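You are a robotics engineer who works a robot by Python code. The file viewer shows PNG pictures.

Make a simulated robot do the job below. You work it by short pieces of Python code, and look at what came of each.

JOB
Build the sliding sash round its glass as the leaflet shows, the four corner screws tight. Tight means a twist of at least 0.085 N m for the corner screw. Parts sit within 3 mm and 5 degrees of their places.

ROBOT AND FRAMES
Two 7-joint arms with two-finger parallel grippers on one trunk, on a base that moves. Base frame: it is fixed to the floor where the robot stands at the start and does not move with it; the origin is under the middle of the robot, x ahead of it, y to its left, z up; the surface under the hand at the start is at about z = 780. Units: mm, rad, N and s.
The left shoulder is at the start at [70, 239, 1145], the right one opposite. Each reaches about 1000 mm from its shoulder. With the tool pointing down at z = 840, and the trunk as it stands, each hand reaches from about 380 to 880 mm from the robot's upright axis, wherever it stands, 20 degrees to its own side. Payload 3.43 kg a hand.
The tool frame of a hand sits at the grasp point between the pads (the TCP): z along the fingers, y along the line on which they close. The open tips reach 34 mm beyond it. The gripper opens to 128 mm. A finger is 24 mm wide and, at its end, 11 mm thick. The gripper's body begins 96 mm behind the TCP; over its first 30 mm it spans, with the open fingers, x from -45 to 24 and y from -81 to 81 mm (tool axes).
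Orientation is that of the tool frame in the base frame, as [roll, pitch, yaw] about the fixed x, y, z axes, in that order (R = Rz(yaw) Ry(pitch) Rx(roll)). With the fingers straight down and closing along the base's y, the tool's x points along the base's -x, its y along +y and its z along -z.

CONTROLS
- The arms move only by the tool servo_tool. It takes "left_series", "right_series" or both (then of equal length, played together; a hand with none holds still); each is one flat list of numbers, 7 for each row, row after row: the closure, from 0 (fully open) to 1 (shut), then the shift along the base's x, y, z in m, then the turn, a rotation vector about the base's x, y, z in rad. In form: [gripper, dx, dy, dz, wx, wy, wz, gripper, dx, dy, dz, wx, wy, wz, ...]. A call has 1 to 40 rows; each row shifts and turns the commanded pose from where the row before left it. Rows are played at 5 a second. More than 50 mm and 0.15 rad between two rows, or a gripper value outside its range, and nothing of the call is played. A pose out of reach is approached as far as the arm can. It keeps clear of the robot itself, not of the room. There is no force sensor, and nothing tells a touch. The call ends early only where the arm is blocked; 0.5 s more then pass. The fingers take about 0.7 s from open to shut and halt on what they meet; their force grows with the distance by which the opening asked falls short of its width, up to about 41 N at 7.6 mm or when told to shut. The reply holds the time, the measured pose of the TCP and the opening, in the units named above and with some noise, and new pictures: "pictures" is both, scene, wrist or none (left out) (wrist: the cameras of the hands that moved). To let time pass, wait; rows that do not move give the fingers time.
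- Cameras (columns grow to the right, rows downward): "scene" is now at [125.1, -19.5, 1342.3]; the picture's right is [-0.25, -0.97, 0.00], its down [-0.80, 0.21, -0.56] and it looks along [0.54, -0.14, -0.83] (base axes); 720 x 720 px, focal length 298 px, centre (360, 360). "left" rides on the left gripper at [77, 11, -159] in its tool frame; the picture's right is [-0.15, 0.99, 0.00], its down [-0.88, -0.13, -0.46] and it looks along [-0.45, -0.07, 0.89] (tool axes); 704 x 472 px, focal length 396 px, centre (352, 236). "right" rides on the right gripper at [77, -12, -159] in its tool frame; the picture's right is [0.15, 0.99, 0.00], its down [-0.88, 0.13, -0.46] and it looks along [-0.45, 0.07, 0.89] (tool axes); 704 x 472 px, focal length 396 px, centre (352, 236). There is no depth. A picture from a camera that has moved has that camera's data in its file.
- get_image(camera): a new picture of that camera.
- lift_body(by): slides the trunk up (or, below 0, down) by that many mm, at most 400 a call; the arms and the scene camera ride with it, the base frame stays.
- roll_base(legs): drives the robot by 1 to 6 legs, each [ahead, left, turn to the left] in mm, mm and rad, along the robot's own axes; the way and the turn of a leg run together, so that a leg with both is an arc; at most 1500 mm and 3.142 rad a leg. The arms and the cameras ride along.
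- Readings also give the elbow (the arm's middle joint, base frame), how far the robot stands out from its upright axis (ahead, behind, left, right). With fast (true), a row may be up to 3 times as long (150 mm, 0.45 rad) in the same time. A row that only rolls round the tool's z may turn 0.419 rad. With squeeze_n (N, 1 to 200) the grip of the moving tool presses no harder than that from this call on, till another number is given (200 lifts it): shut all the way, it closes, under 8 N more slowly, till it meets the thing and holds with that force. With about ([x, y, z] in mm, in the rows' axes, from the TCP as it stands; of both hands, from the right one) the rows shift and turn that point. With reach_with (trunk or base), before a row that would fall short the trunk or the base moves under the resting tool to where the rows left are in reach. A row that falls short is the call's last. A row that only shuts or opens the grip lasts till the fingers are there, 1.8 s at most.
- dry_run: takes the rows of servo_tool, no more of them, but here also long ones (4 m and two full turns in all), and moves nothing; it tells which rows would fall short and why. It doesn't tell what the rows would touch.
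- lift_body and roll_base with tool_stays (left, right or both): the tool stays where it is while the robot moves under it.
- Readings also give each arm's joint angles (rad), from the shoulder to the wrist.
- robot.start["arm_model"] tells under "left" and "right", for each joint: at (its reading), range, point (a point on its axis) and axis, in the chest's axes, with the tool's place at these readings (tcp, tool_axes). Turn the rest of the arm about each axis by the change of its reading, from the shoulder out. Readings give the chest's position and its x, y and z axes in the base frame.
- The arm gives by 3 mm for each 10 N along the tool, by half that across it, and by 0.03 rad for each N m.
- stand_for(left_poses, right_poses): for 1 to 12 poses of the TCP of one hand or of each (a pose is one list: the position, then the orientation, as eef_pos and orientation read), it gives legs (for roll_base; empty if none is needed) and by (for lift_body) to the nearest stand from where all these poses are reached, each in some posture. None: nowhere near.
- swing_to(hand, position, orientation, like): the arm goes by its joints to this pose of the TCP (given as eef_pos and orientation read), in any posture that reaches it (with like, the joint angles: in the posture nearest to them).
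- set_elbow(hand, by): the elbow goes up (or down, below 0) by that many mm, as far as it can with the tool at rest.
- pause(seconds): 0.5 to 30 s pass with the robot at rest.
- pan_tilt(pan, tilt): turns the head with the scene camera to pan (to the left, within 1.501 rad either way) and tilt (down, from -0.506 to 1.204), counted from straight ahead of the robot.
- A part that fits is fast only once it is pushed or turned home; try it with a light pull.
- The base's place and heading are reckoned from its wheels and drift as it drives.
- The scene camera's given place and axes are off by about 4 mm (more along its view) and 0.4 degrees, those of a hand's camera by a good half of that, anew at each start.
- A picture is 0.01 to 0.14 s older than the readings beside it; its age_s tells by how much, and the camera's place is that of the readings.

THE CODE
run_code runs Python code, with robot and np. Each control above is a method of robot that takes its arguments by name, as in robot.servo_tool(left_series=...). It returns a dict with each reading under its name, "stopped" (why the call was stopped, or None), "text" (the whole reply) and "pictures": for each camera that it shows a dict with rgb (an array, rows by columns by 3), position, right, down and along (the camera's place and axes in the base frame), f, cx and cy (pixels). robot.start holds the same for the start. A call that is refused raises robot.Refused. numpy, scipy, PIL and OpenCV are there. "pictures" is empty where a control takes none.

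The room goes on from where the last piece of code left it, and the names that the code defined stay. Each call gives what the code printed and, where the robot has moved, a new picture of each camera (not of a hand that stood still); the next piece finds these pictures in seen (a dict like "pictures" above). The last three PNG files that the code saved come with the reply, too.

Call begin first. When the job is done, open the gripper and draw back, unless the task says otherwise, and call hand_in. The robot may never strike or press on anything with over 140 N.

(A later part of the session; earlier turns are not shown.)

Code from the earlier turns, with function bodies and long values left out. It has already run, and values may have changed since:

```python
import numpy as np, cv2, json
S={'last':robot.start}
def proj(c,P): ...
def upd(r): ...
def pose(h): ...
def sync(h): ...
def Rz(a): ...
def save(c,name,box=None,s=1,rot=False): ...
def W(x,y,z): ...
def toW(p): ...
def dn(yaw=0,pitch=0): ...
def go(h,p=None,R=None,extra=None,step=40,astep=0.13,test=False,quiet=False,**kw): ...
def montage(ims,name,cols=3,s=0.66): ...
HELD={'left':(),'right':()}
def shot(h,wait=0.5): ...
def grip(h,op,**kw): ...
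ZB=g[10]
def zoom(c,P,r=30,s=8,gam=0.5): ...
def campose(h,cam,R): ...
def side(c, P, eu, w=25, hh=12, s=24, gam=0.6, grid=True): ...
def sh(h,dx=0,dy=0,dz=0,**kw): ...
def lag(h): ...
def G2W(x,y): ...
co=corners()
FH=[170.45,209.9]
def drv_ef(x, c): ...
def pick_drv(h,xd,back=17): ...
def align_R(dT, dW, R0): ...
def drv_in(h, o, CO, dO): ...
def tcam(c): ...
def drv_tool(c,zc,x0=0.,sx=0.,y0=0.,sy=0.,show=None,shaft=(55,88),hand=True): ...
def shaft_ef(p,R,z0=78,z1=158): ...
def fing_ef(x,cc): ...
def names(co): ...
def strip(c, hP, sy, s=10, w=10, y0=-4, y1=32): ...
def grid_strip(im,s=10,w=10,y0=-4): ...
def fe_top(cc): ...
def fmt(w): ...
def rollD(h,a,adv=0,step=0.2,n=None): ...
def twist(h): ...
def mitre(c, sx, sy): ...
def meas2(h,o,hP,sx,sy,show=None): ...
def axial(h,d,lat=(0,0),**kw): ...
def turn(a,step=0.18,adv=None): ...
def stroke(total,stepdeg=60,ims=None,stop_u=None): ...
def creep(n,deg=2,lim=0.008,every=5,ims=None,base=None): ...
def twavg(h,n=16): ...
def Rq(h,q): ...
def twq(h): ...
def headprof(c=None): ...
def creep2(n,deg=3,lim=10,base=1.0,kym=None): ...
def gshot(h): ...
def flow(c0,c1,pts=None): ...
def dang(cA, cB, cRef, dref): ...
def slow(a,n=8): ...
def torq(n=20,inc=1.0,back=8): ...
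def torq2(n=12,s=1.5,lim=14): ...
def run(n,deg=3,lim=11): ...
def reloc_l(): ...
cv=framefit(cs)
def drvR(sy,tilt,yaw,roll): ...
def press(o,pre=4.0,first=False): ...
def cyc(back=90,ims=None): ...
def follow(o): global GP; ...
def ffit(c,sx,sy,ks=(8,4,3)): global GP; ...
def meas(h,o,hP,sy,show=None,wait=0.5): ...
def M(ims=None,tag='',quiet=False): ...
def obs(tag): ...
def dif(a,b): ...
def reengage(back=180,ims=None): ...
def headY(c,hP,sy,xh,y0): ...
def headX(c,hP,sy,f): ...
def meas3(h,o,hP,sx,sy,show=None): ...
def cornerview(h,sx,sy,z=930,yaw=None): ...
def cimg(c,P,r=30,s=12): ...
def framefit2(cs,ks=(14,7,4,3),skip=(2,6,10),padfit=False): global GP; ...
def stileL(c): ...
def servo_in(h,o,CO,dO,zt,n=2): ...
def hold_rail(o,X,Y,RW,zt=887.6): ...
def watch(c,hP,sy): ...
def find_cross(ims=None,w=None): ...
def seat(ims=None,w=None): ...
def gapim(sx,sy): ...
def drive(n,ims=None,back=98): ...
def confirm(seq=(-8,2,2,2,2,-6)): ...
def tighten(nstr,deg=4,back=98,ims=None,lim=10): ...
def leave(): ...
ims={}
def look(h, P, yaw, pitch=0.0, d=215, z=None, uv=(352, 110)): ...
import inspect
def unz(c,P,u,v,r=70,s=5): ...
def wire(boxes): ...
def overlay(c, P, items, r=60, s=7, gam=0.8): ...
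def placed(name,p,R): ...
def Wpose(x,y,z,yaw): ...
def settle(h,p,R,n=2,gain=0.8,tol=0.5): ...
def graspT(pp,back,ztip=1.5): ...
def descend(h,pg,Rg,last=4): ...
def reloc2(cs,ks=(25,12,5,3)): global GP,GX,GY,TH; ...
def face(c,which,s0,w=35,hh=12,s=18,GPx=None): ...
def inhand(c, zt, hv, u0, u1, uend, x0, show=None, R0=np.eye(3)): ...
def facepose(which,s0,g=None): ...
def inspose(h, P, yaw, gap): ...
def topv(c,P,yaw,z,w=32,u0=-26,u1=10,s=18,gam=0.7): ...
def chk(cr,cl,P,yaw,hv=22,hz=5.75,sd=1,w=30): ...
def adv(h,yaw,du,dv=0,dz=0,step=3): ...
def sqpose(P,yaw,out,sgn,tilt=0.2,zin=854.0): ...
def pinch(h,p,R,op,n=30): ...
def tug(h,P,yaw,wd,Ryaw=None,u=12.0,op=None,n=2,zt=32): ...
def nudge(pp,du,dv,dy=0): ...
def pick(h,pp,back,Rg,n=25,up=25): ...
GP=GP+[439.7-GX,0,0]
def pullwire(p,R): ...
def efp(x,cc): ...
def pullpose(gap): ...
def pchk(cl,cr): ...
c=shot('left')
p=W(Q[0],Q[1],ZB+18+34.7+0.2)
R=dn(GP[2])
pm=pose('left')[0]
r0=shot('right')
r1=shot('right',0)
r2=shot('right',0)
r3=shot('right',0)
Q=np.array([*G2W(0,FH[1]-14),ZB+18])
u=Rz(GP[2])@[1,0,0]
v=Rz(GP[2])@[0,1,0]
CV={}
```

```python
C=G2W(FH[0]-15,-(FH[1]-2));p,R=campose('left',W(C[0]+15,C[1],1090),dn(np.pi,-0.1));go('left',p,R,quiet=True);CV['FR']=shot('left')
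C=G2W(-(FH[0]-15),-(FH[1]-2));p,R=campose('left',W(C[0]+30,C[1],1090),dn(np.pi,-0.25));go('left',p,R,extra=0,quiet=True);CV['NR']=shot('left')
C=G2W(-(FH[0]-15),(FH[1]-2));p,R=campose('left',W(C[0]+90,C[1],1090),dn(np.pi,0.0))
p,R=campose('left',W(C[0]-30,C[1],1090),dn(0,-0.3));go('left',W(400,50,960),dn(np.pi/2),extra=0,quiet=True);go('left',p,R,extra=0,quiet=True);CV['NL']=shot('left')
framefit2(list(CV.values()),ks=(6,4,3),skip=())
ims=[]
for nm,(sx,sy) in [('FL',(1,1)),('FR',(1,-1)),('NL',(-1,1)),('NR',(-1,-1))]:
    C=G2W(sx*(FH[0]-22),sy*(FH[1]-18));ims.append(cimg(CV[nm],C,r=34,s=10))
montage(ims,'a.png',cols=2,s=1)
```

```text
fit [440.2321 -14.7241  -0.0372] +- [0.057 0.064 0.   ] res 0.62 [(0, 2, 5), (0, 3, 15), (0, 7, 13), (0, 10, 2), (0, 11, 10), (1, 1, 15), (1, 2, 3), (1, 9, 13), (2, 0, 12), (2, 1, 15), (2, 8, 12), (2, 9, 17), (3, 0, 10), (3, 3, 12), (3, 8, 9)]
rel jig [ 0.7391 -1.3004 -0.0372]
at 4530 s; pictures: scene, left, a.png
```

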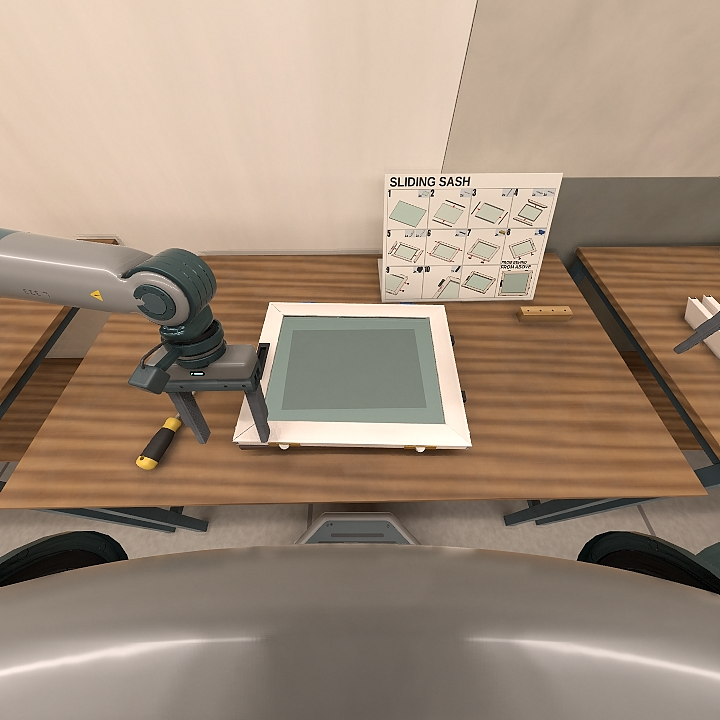

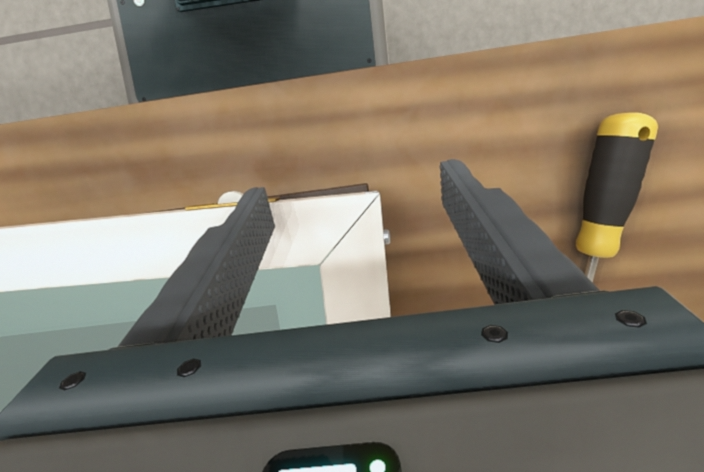

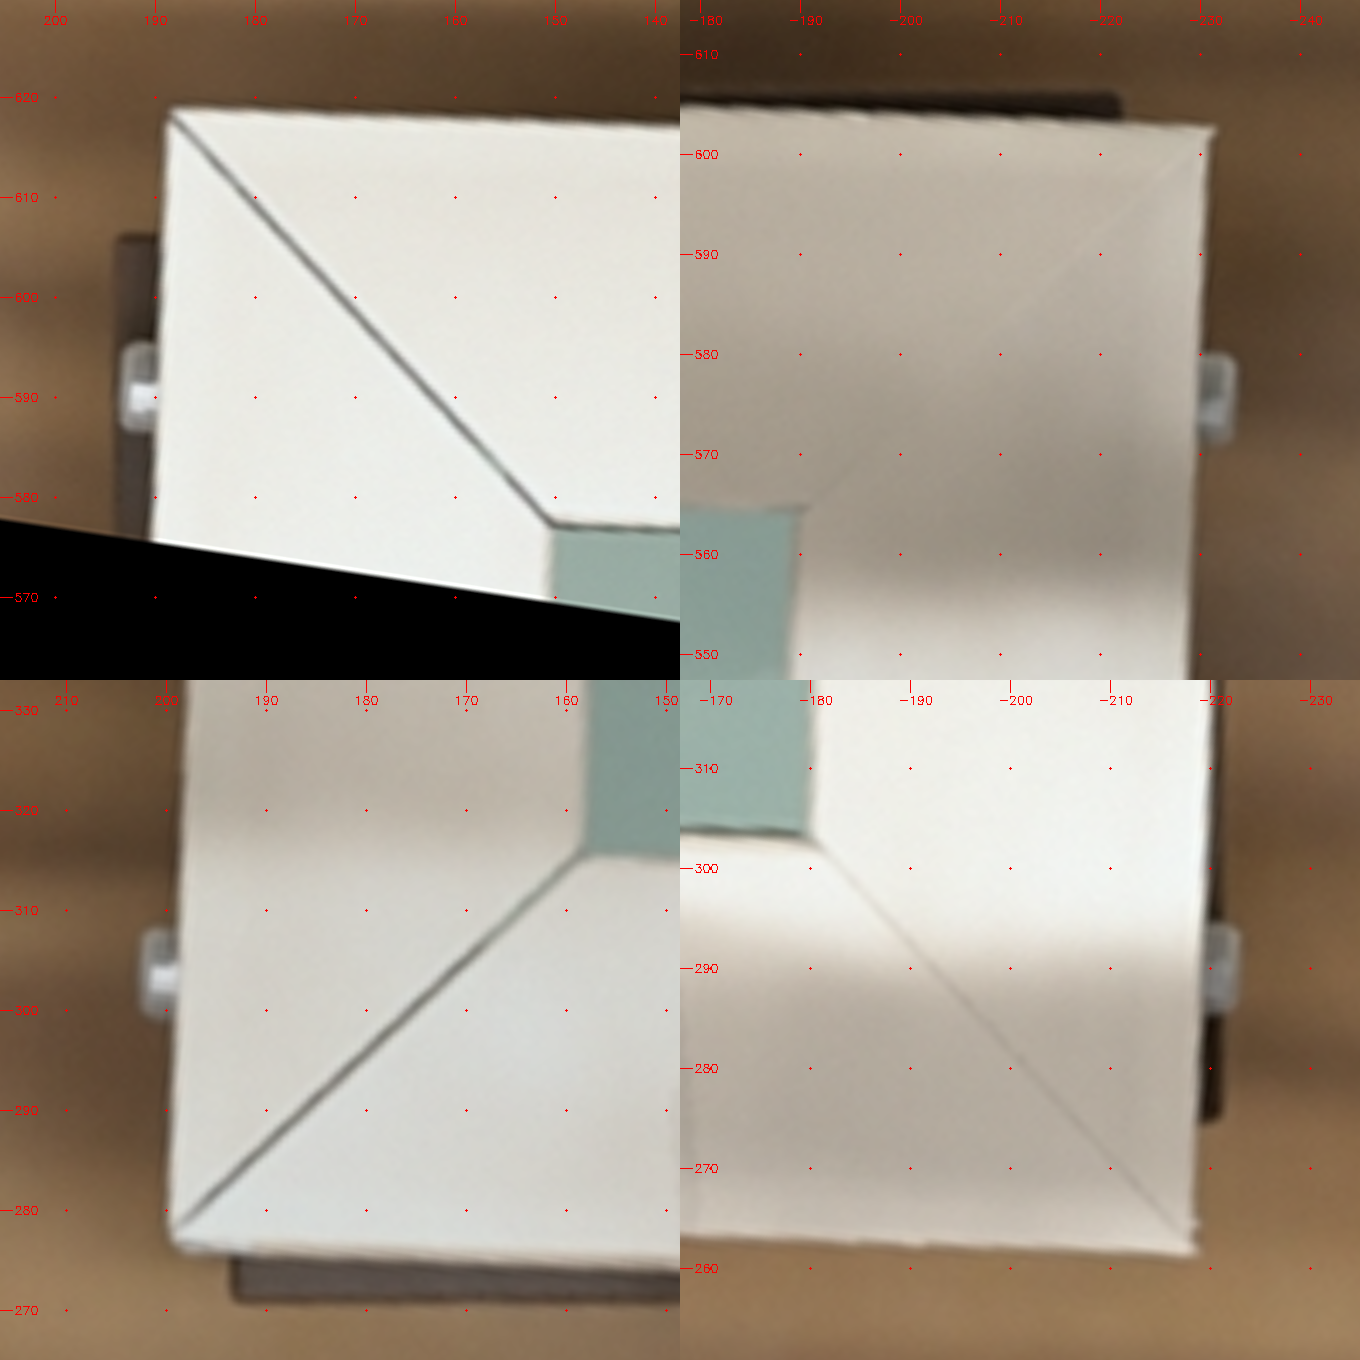

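```python
grip('left',126)
GV={}
go('left',W(430,60,960),dn(0,0),extra=0,quiet=True)
for nm,yw,cam,pit in [('far',0,(400,-15,1010),0.65),('left',np.pi/2,(440,-30,1010),0.65),('near',np.pi,(500,-15,1010),0.65)]:
    p,R=campose('left',W(*cam),dn(yw,pit));print(nm,toW(p))
    if nm!='far': go('left',W(450,30,970),dn(yw,0.1),extra=0,quiet=True)
    if go('left',p,R,extra=0,test=True):
        go('left',p,R,extra=0,quiet=True);GV[nm]=shot('left')
montage(list(GV.values()),'a.png',cols=2,s=1)
```

```text
far [558.0921 -26.0004 926.7542]
ok extra 0
left [451.0004 128.0921 926.7542]
ok extra 0
near [341.9079  -3.9996 926.7542]
ok extra 0
at 4544 s; pictures: scene, left, a.png
```

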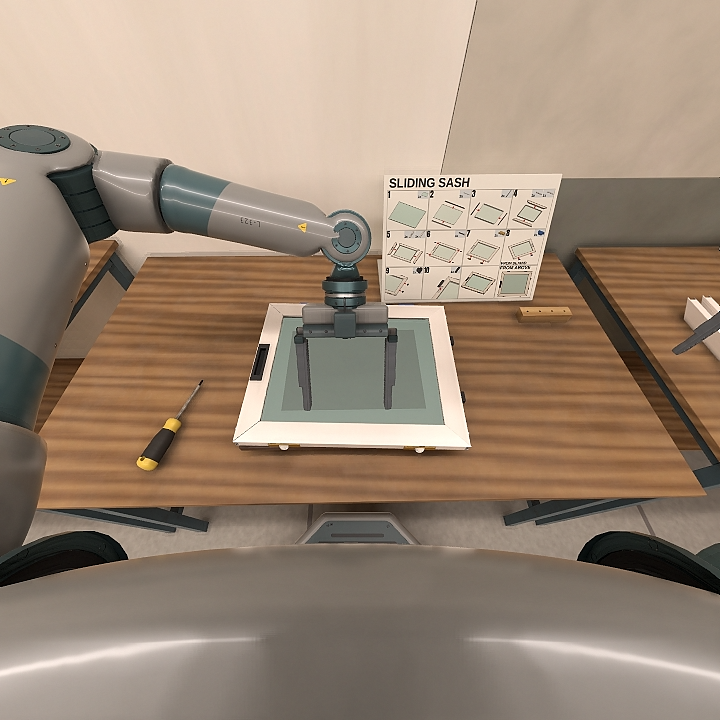

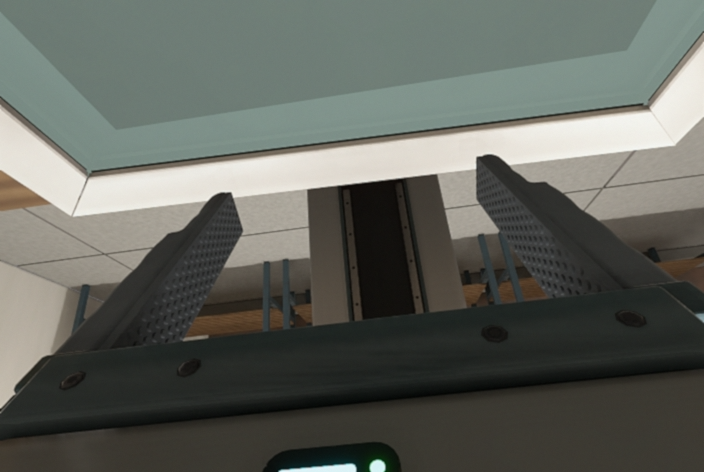

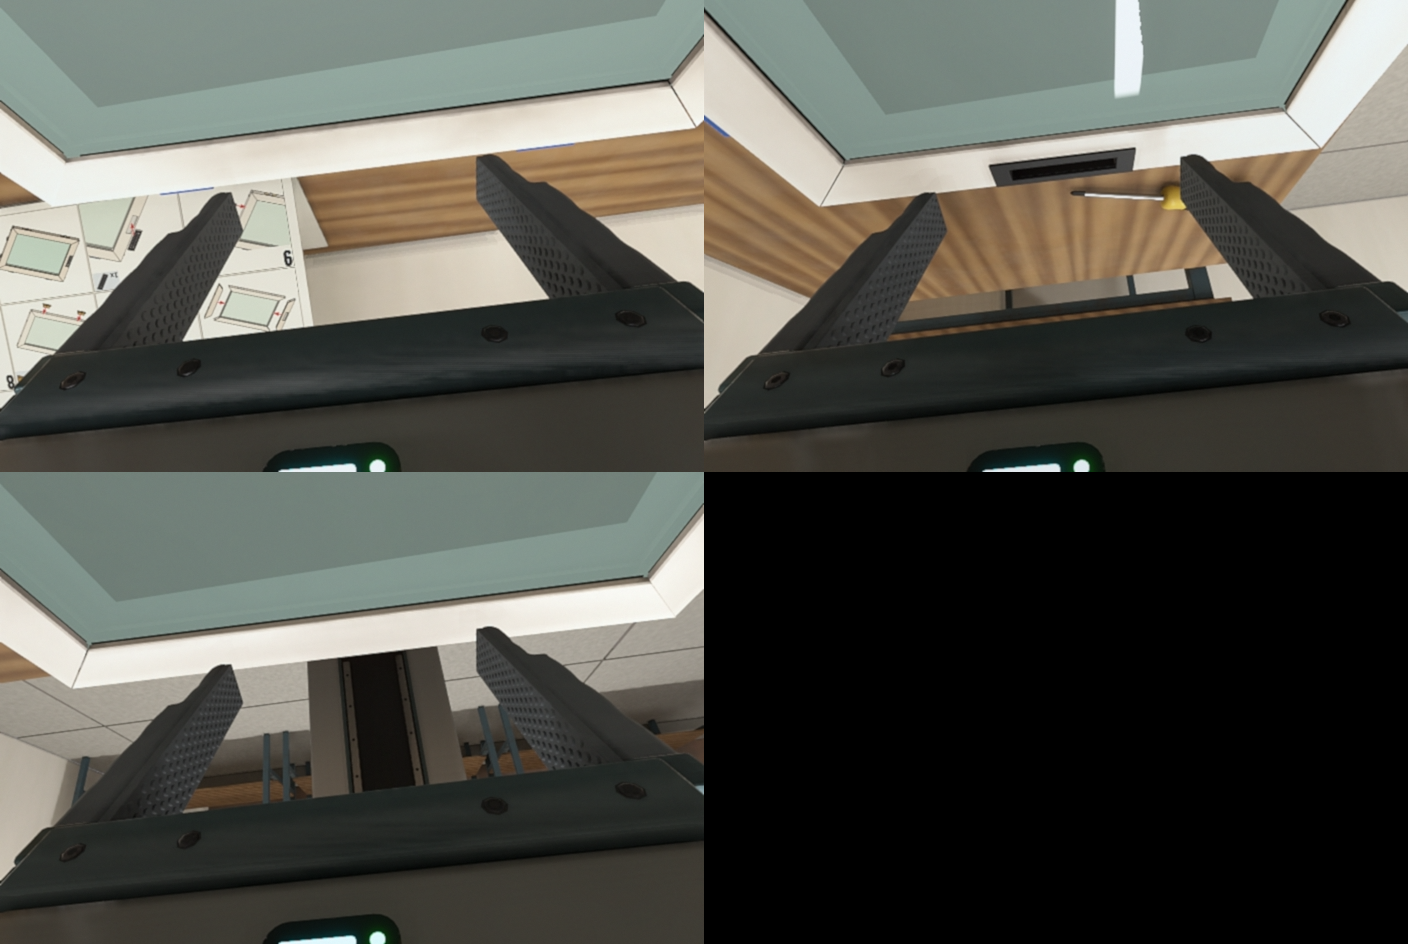

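```python
go('left',W(450,30,970),dn(np.pi,0.1),extra=0,quiet=True)
go('left',W(450,0,970),dn(1.5*np.pi-0.3,0.1),extra=1 if False else None,quiet=True)
p,R=campose('left',W(470,0,1010),dn(1.5*np.pi-0.3,0.65))
if go('left',p,R,extra=0,test=True):
    go('left',p,R,extra=0,quiet=True);GV['right']=shot('left')
def inner(c,which,s=4,sv=24):
    g=GP;a={'far':0,'left':np.pi/2,'near':np.pi,'right':-np.pi/2}[which]+g[2]
    n=Rz(a)@[1,0,0];t=Rz(a)@[0,-1,0];d=(FH[0] if which in('far','near') else FH[1])-40;L=180
    O=np.array([g[0],g[1],ZB+11])+d*n
    U,V=np.meshgrid(np.arange(-L,L,1/s),np.arange(11,-5,-1/sv))
    Pp=W(*O)+U[...,None]*W(*t)+V[...,None]*np.array([0,0,1.]);q=proj(c,Pp).astype(np.float32)
    im=cv2.remap(c['rgb'],q[...,0]-0.5,q[...,1]-0.5,cv2.INTER_CUBIC);cv2.putText(im,which,(5,20),0,0.7,(255,0,0),2)
    for z in range(-4,11): cv2.line(im,(0,int((11-z)*sv)),(12,int((11-z)*sv)),(255,0,0),1)
    return im
save(np.vstack([inner(GV[k],k) for k in GV]),'a.png')
```

```text
ok extra 0
at 4551 s; pictures: scene, left, a.png
```

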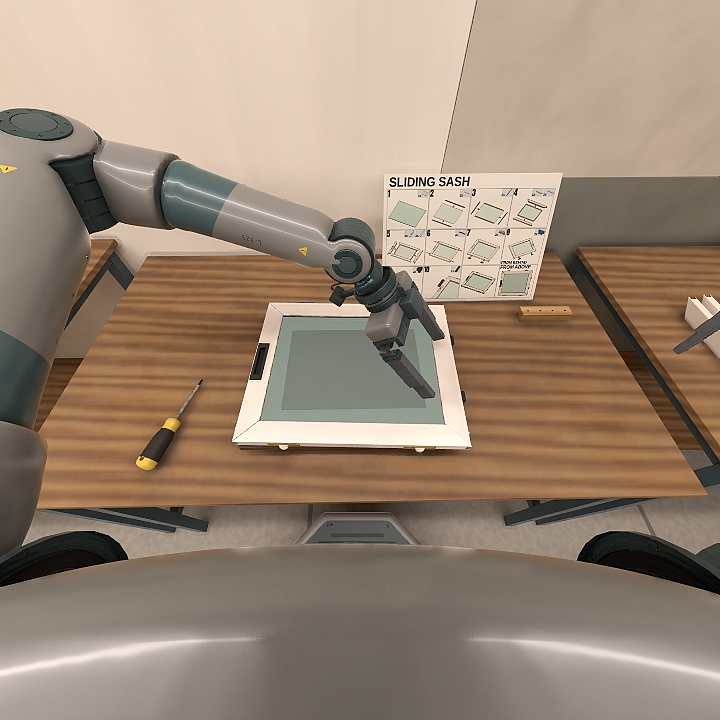

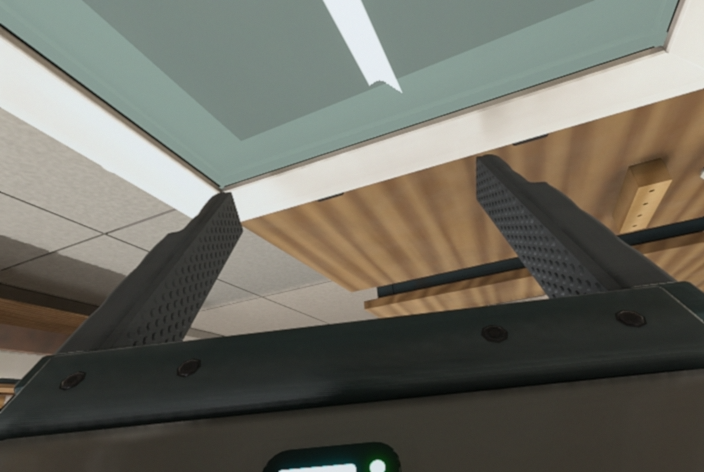

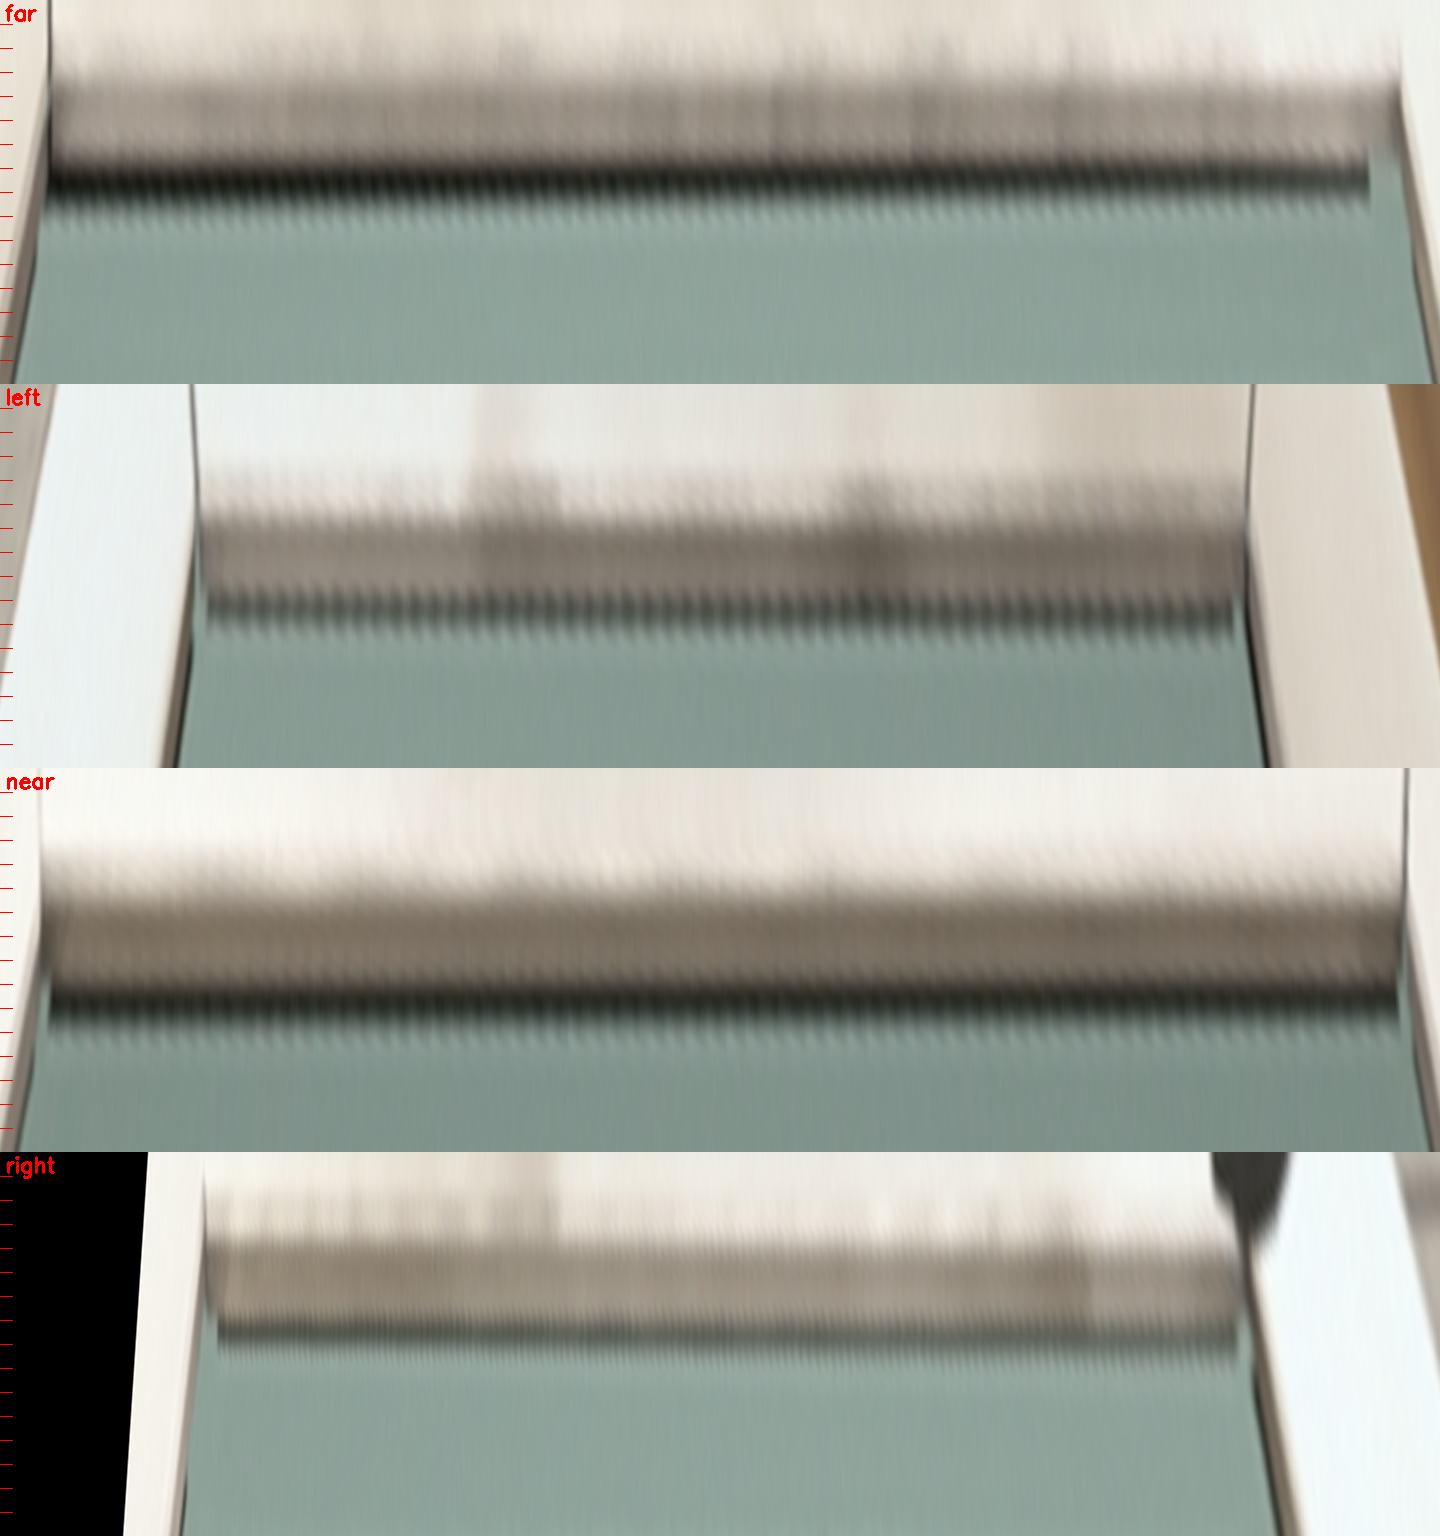

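```python
go('left',W(450,0,970),dn(1.5*np.pi-0.3,0.1),extra=0,quiet=True)
go('left',W(450,30,970),dn(np.pi,0.1),extra=0,quiet=True)
EV={}
def endview(nm,x,y,yw,pit=0.85,dist=175,h=105):
    C=G2W(x,y);d=Rz(yw)@[1,0,0];p,R=campose('left',W(C[0]-dist*d[0],C[1]-dist*d[1],ZB+18+h),dn(yw,pit));print(nm,toW(p))
    assert toW(p)[2]>900
    go('left',p+W(0,0,30),R,extra=0,quiet=True);go('left',p,R,extra=0,quiet=True);EV[nm]=shot('left');sh('left',0,0,30,quiet=True)
endview('NL',-130,160,np.pi);endview('NR',-130,-160,np.pi)
go('left',W(480,0,970),dn(0,0.1),extra=0,quiet=True)
endview('FR',130,-160,0);endview('FL',130,160,0)
def endim(nm,sx,sy):
    a=GP[2]+(0 if sx>0 else np.pi);C=G2W(sx*(FH[0]-40),sy*160)
    return side(EV[nm],(C[0],C[1],ZB+13),Rz(a)@[0,-1,0],w=20,hh=8,s=20,gam=0.8)
montage([endim('FL',1,1),endim('FR',1,-1),endim('NR',-1,-1),endim('NL',-1,1)],'a.png',cols=2,s=1)
```

```text
NL [319.791  160.9987 912.2808]
NR [ 307.8946 -158.7801  912.2808]
FR [ 560.6732 -190.4469  912.2808]
FL [572.5696 129.3319 912.2808]
at 4576 s; pictures: scene, left, a.png
```

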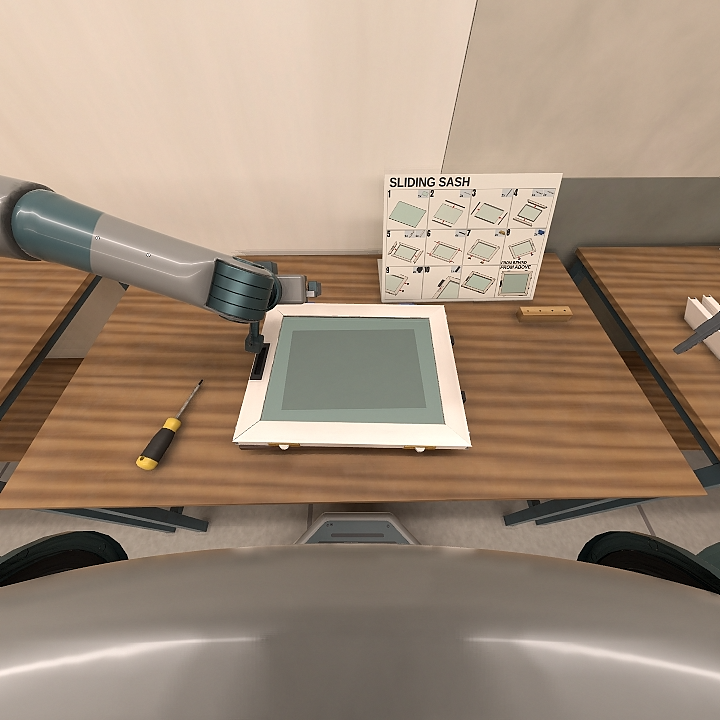

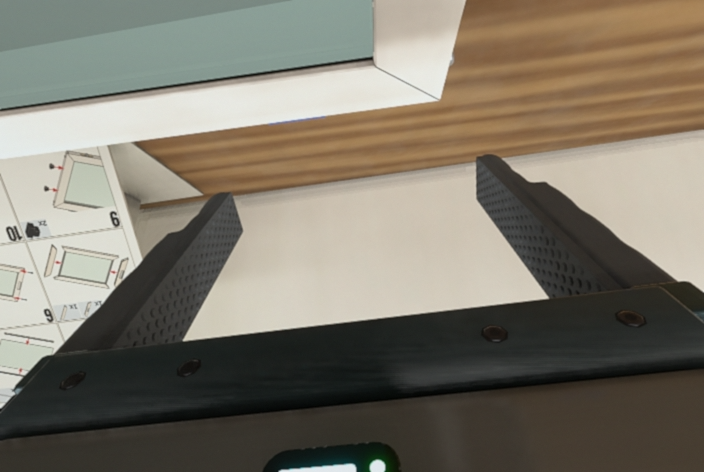

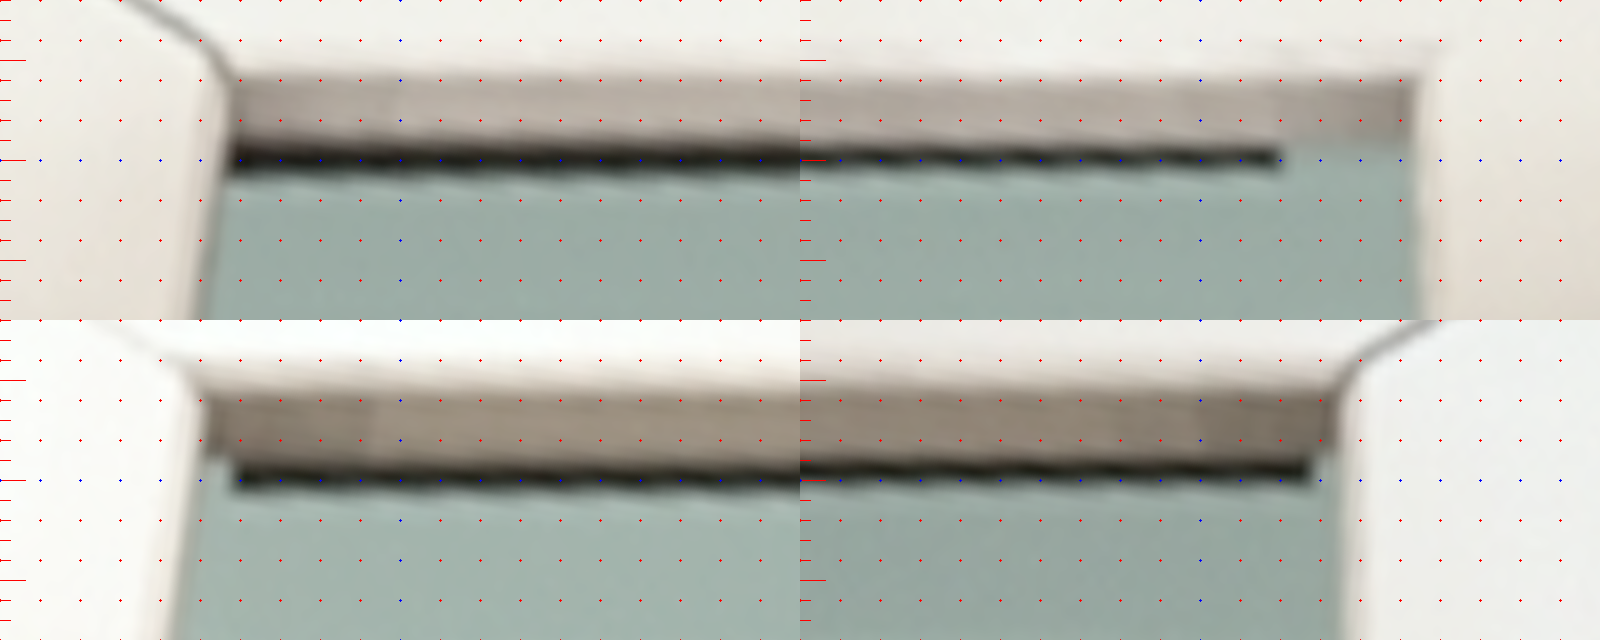

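```python
def walk(o,name,d=0):
    if isinstance(o,dict) and 'rgb' in o: yield name,o
    elif d<2 and isinstance(o,dict):
        for k,v in list(o.items()): yield from walk(v,f'{name}[{k!r}]',d+1)
    elif d<2 and isinstance(o,(list,tuple)) and len(o)<60:
        for i,v in enumerate(o): yield from walk(v,f'{name}[{i}]',d+1)
ALL=[]
for k_,v_ in list(globals().items()):
    if k_ in ('ALL','robot','__builtins__','v_'): continue
    ALL+=list(walk(v_,k_))
print(len(ALL));print([n for n,_ in ALL])
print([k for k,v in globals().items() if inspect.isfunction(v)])
```

```text
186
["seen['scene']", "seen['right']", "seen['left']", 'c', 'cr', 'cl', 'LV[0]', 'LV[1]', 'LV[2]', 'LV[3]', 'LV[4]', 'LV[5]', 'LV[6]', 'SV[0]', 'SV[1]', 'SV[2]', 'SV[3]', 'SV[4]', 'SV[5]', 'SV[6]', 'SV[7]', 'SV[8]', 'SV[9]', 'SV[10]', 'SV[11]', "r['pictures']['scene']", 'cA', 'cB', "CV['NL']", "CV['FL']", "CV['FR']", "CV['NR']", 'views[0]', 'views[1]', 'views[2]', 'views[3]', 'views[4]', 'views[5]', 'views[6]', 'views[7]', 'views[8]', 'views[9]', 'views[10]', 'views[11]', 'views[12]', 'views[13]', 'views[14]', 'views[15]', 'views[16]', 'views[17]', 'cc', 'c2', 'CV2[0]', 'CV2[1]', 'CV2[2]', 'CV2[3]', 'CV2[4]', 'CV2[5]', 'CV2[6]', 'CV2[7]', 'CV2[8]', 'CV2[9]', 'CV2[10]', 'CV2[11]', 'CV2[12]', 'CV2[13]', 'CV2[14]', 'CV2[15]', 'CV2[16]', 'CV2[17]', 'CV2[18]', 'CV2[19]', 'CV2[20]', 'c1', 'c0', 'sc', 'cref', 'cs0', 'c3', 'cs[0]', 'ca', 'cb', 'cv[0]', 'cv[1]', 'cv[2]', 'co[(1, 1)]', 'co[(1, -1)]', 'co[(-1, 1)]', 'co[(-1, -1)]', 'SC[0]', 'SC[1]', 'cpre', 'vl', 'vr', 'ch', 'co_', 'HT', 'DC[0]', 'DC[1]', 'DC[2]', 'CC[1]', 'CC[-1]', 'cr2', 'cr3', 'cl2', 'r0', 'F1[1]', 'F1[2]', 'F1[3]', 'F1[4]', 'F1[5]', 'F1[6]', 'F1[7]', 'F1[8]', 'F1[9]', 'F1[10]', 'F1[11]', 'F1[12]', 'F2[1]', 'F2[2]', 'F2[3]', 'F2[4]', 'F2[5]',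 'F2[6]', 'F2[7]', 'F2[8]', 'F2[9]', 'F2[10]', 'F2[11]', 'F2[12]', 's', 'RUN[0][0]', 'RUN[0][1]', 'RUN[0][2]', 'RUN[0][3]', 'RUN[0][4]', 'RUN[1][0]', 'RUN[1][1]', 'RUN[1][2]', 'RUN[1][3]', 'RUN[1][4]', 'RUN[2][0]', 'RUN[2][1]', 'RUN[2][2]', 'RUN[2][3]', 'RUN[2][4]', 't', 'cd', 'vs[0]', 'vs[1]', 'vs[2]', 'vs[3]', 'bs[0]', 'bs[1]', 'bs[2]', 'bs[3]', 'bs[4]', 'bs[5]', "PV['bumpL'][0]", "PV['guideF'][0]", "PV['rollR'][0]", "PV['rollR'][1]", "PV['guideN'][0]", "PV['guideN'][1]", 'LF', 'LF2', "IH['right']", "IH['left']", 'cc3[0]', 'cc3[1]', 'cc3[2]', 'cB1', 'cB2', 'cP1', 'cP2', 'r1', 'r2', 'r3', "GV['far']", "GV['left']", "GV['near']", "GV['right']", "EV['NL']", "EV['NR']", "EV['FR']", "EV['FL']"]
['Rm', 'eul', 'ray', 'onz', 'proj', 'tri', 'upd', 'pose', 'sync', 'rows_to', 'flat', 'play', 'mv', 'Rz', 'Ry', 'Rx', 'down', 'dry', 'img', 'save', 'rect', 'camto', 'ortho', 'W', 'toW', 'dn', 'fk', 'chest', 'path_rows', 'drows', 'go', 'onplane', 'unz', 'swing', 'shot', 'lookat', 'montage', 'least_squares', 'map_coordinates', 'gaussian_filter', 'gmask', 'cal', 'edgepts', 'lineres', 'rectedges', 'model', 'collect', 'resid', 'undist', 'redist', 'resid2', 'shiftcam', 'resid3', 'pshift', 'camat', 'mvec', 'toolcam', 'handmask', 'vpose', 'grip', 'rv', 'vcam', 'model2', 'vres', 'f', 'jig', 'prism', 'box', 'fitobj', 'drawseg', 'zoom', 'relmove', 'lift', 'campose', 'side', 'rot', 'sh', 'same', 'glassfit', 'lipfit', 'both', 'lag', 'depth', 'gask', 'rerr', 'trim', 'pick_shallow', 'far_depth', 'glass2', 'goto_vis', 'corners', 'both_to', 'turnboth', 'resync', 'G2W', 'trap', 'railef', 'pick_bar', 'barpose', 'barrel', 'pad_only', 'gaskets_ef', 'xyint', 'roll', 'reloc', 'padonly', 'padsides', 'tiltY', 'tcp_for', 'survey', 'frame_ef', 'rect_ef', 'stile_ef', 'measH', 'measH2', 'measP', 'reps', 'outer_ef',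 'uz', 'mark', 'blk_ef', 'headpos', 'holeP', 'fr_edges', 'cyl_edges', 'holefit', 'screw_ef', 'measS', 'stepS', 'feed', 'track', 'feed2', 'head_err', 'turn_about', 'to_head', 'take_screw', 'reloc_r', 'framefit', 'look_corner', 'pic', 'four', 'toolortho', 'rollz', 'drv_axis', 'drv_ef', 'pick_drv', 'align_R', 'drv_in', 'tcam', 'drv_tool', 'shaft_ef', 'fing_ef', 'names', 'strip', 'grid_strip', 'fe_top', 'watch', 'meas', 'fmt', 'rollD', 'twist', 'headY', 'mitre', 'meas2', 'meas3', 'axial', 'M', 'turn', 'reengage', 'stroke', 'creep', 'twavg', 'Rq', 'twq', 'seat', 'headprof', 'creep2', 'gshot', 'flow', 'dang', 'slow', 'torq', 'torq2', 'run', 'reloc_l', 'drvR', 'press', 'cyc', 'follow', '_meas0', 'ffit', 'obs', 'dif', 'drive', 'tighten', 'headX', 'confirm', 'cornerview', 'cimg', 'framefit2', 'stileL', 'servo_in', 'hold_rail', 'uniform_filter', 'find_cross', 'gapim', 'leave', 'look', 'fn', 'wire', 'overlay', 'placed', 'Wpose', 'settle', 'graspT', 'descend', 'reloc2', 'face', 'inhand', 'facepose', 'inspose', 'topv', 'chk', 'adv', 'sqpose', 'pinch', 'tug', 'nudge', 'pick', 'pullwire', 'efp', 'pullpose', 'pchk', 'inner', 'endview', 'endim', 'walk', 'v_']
at 4576 s; pictures: none, as the robot has not moved
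```

```python
names_=['cA','cB','cref','cs0','c3','cv[0]','cv[1]','cv[2]','co[(1, 1)]','co[(1, -1)]','co[(-1, 1)]','co[(-1, -1)]','cpre','vl','vr','ch']
D=dict(ALL);ims=[]
for n in names_:
    im=cv2.resize(D[n]['rgb'],(704,472)).copy();cv2.putText(im,n,(10,450),0,1.5,(255,255,0),3);ims.append(im)
montage(ims,'a.png',cols=4,s=0.6)
```

```text
at 4576 s; pictures: a.png
```

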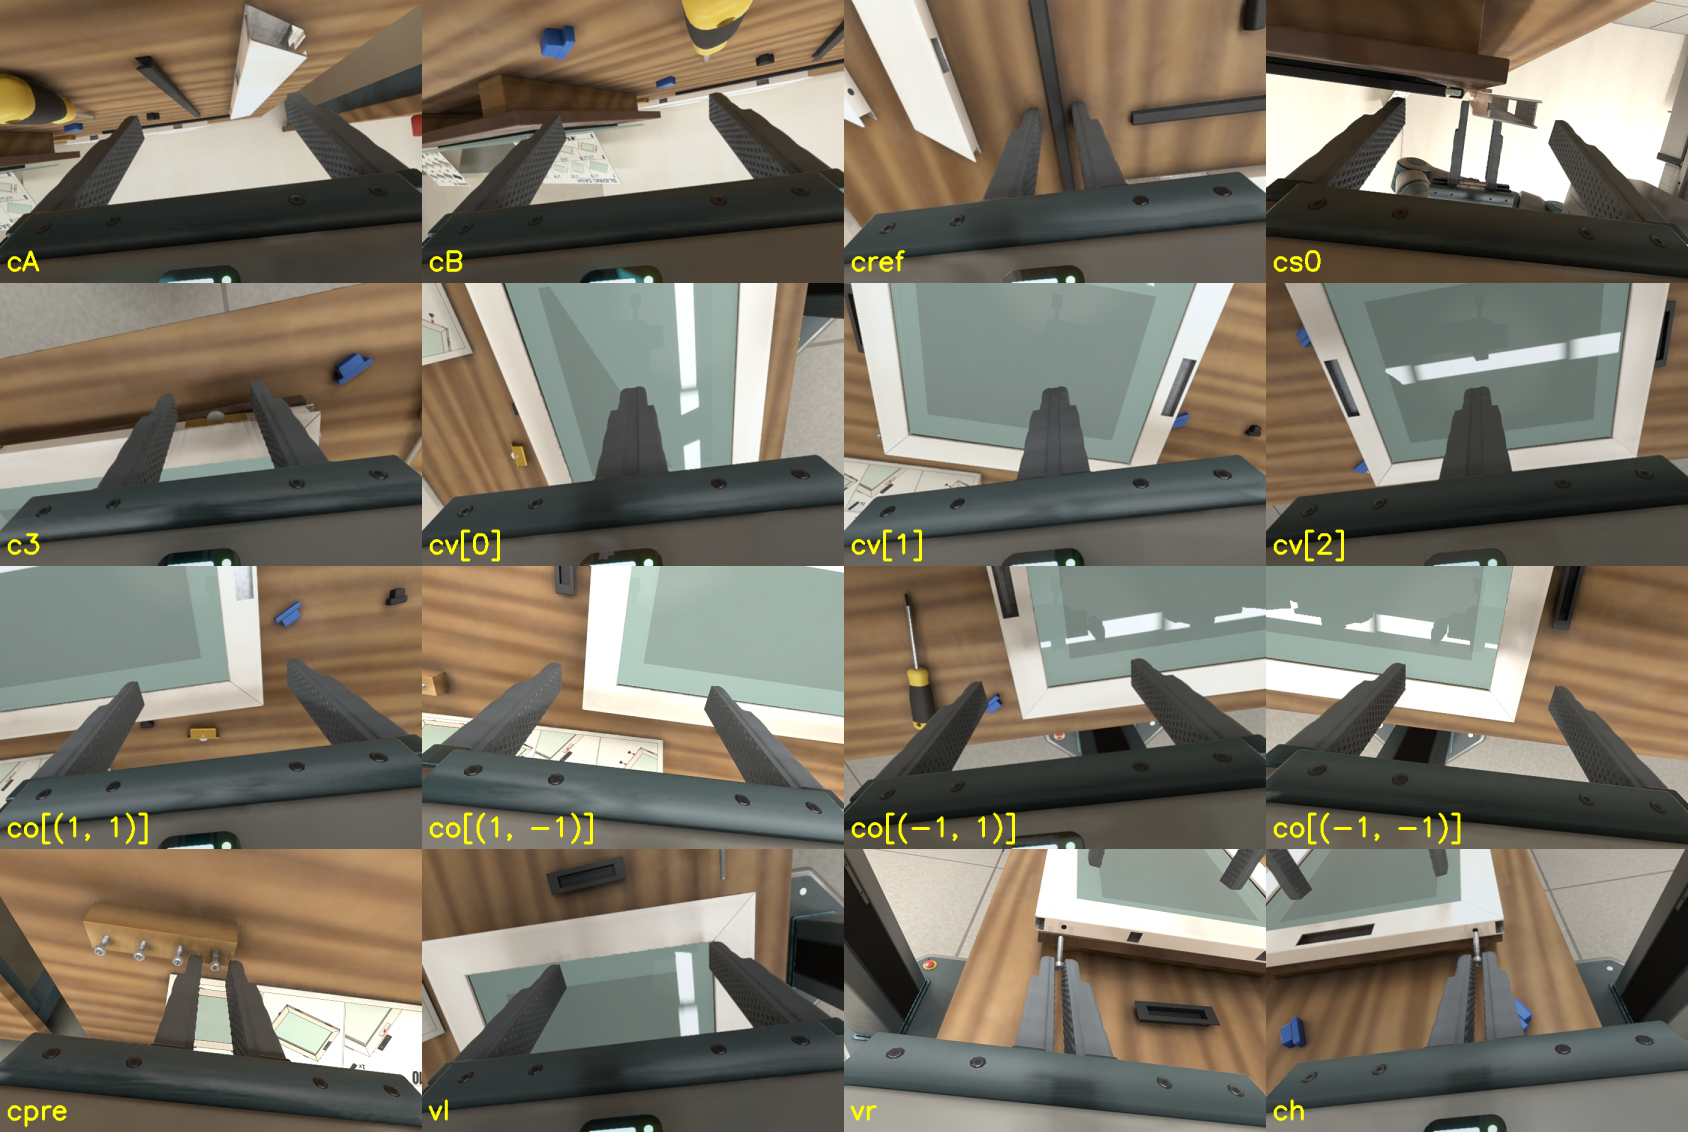

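```python
def rawzoom(c,u,v,r=32,s=9): return zoom(c,(u,v),r=r,s=s,gam=0.9)
montage([rawzoom(cv[1],85,250),rawzoom(cv[1],480,297),rawzoom(co[(1,1)],375,192),rawzoom(co[(1,-1)],332,195),rawzoom(cv[2],205,300),rawzoom(cv[2],575,258)],'a.png',cols=3,s=1)
names_=['vs[0]','vs[1]','vs[2]','vs[3]','bs[0]','bs[5]','F1[1]','F2[1]','RUN[0][0]','t','cd','s','DC[0]','CC[1]','cr2','co_']
ims=[]
for n in names_:
    im=cv2.resize(D[n]['rgb'],(704,472)).copy();cv2.putText(im,n,(10,450),0,1.5,(255,255,0),3);ims.append(im)
montage(ims,'b.png',cols=4,s=0.5)
```

```text
at 4576 s; pictures: a.png, b.png
```

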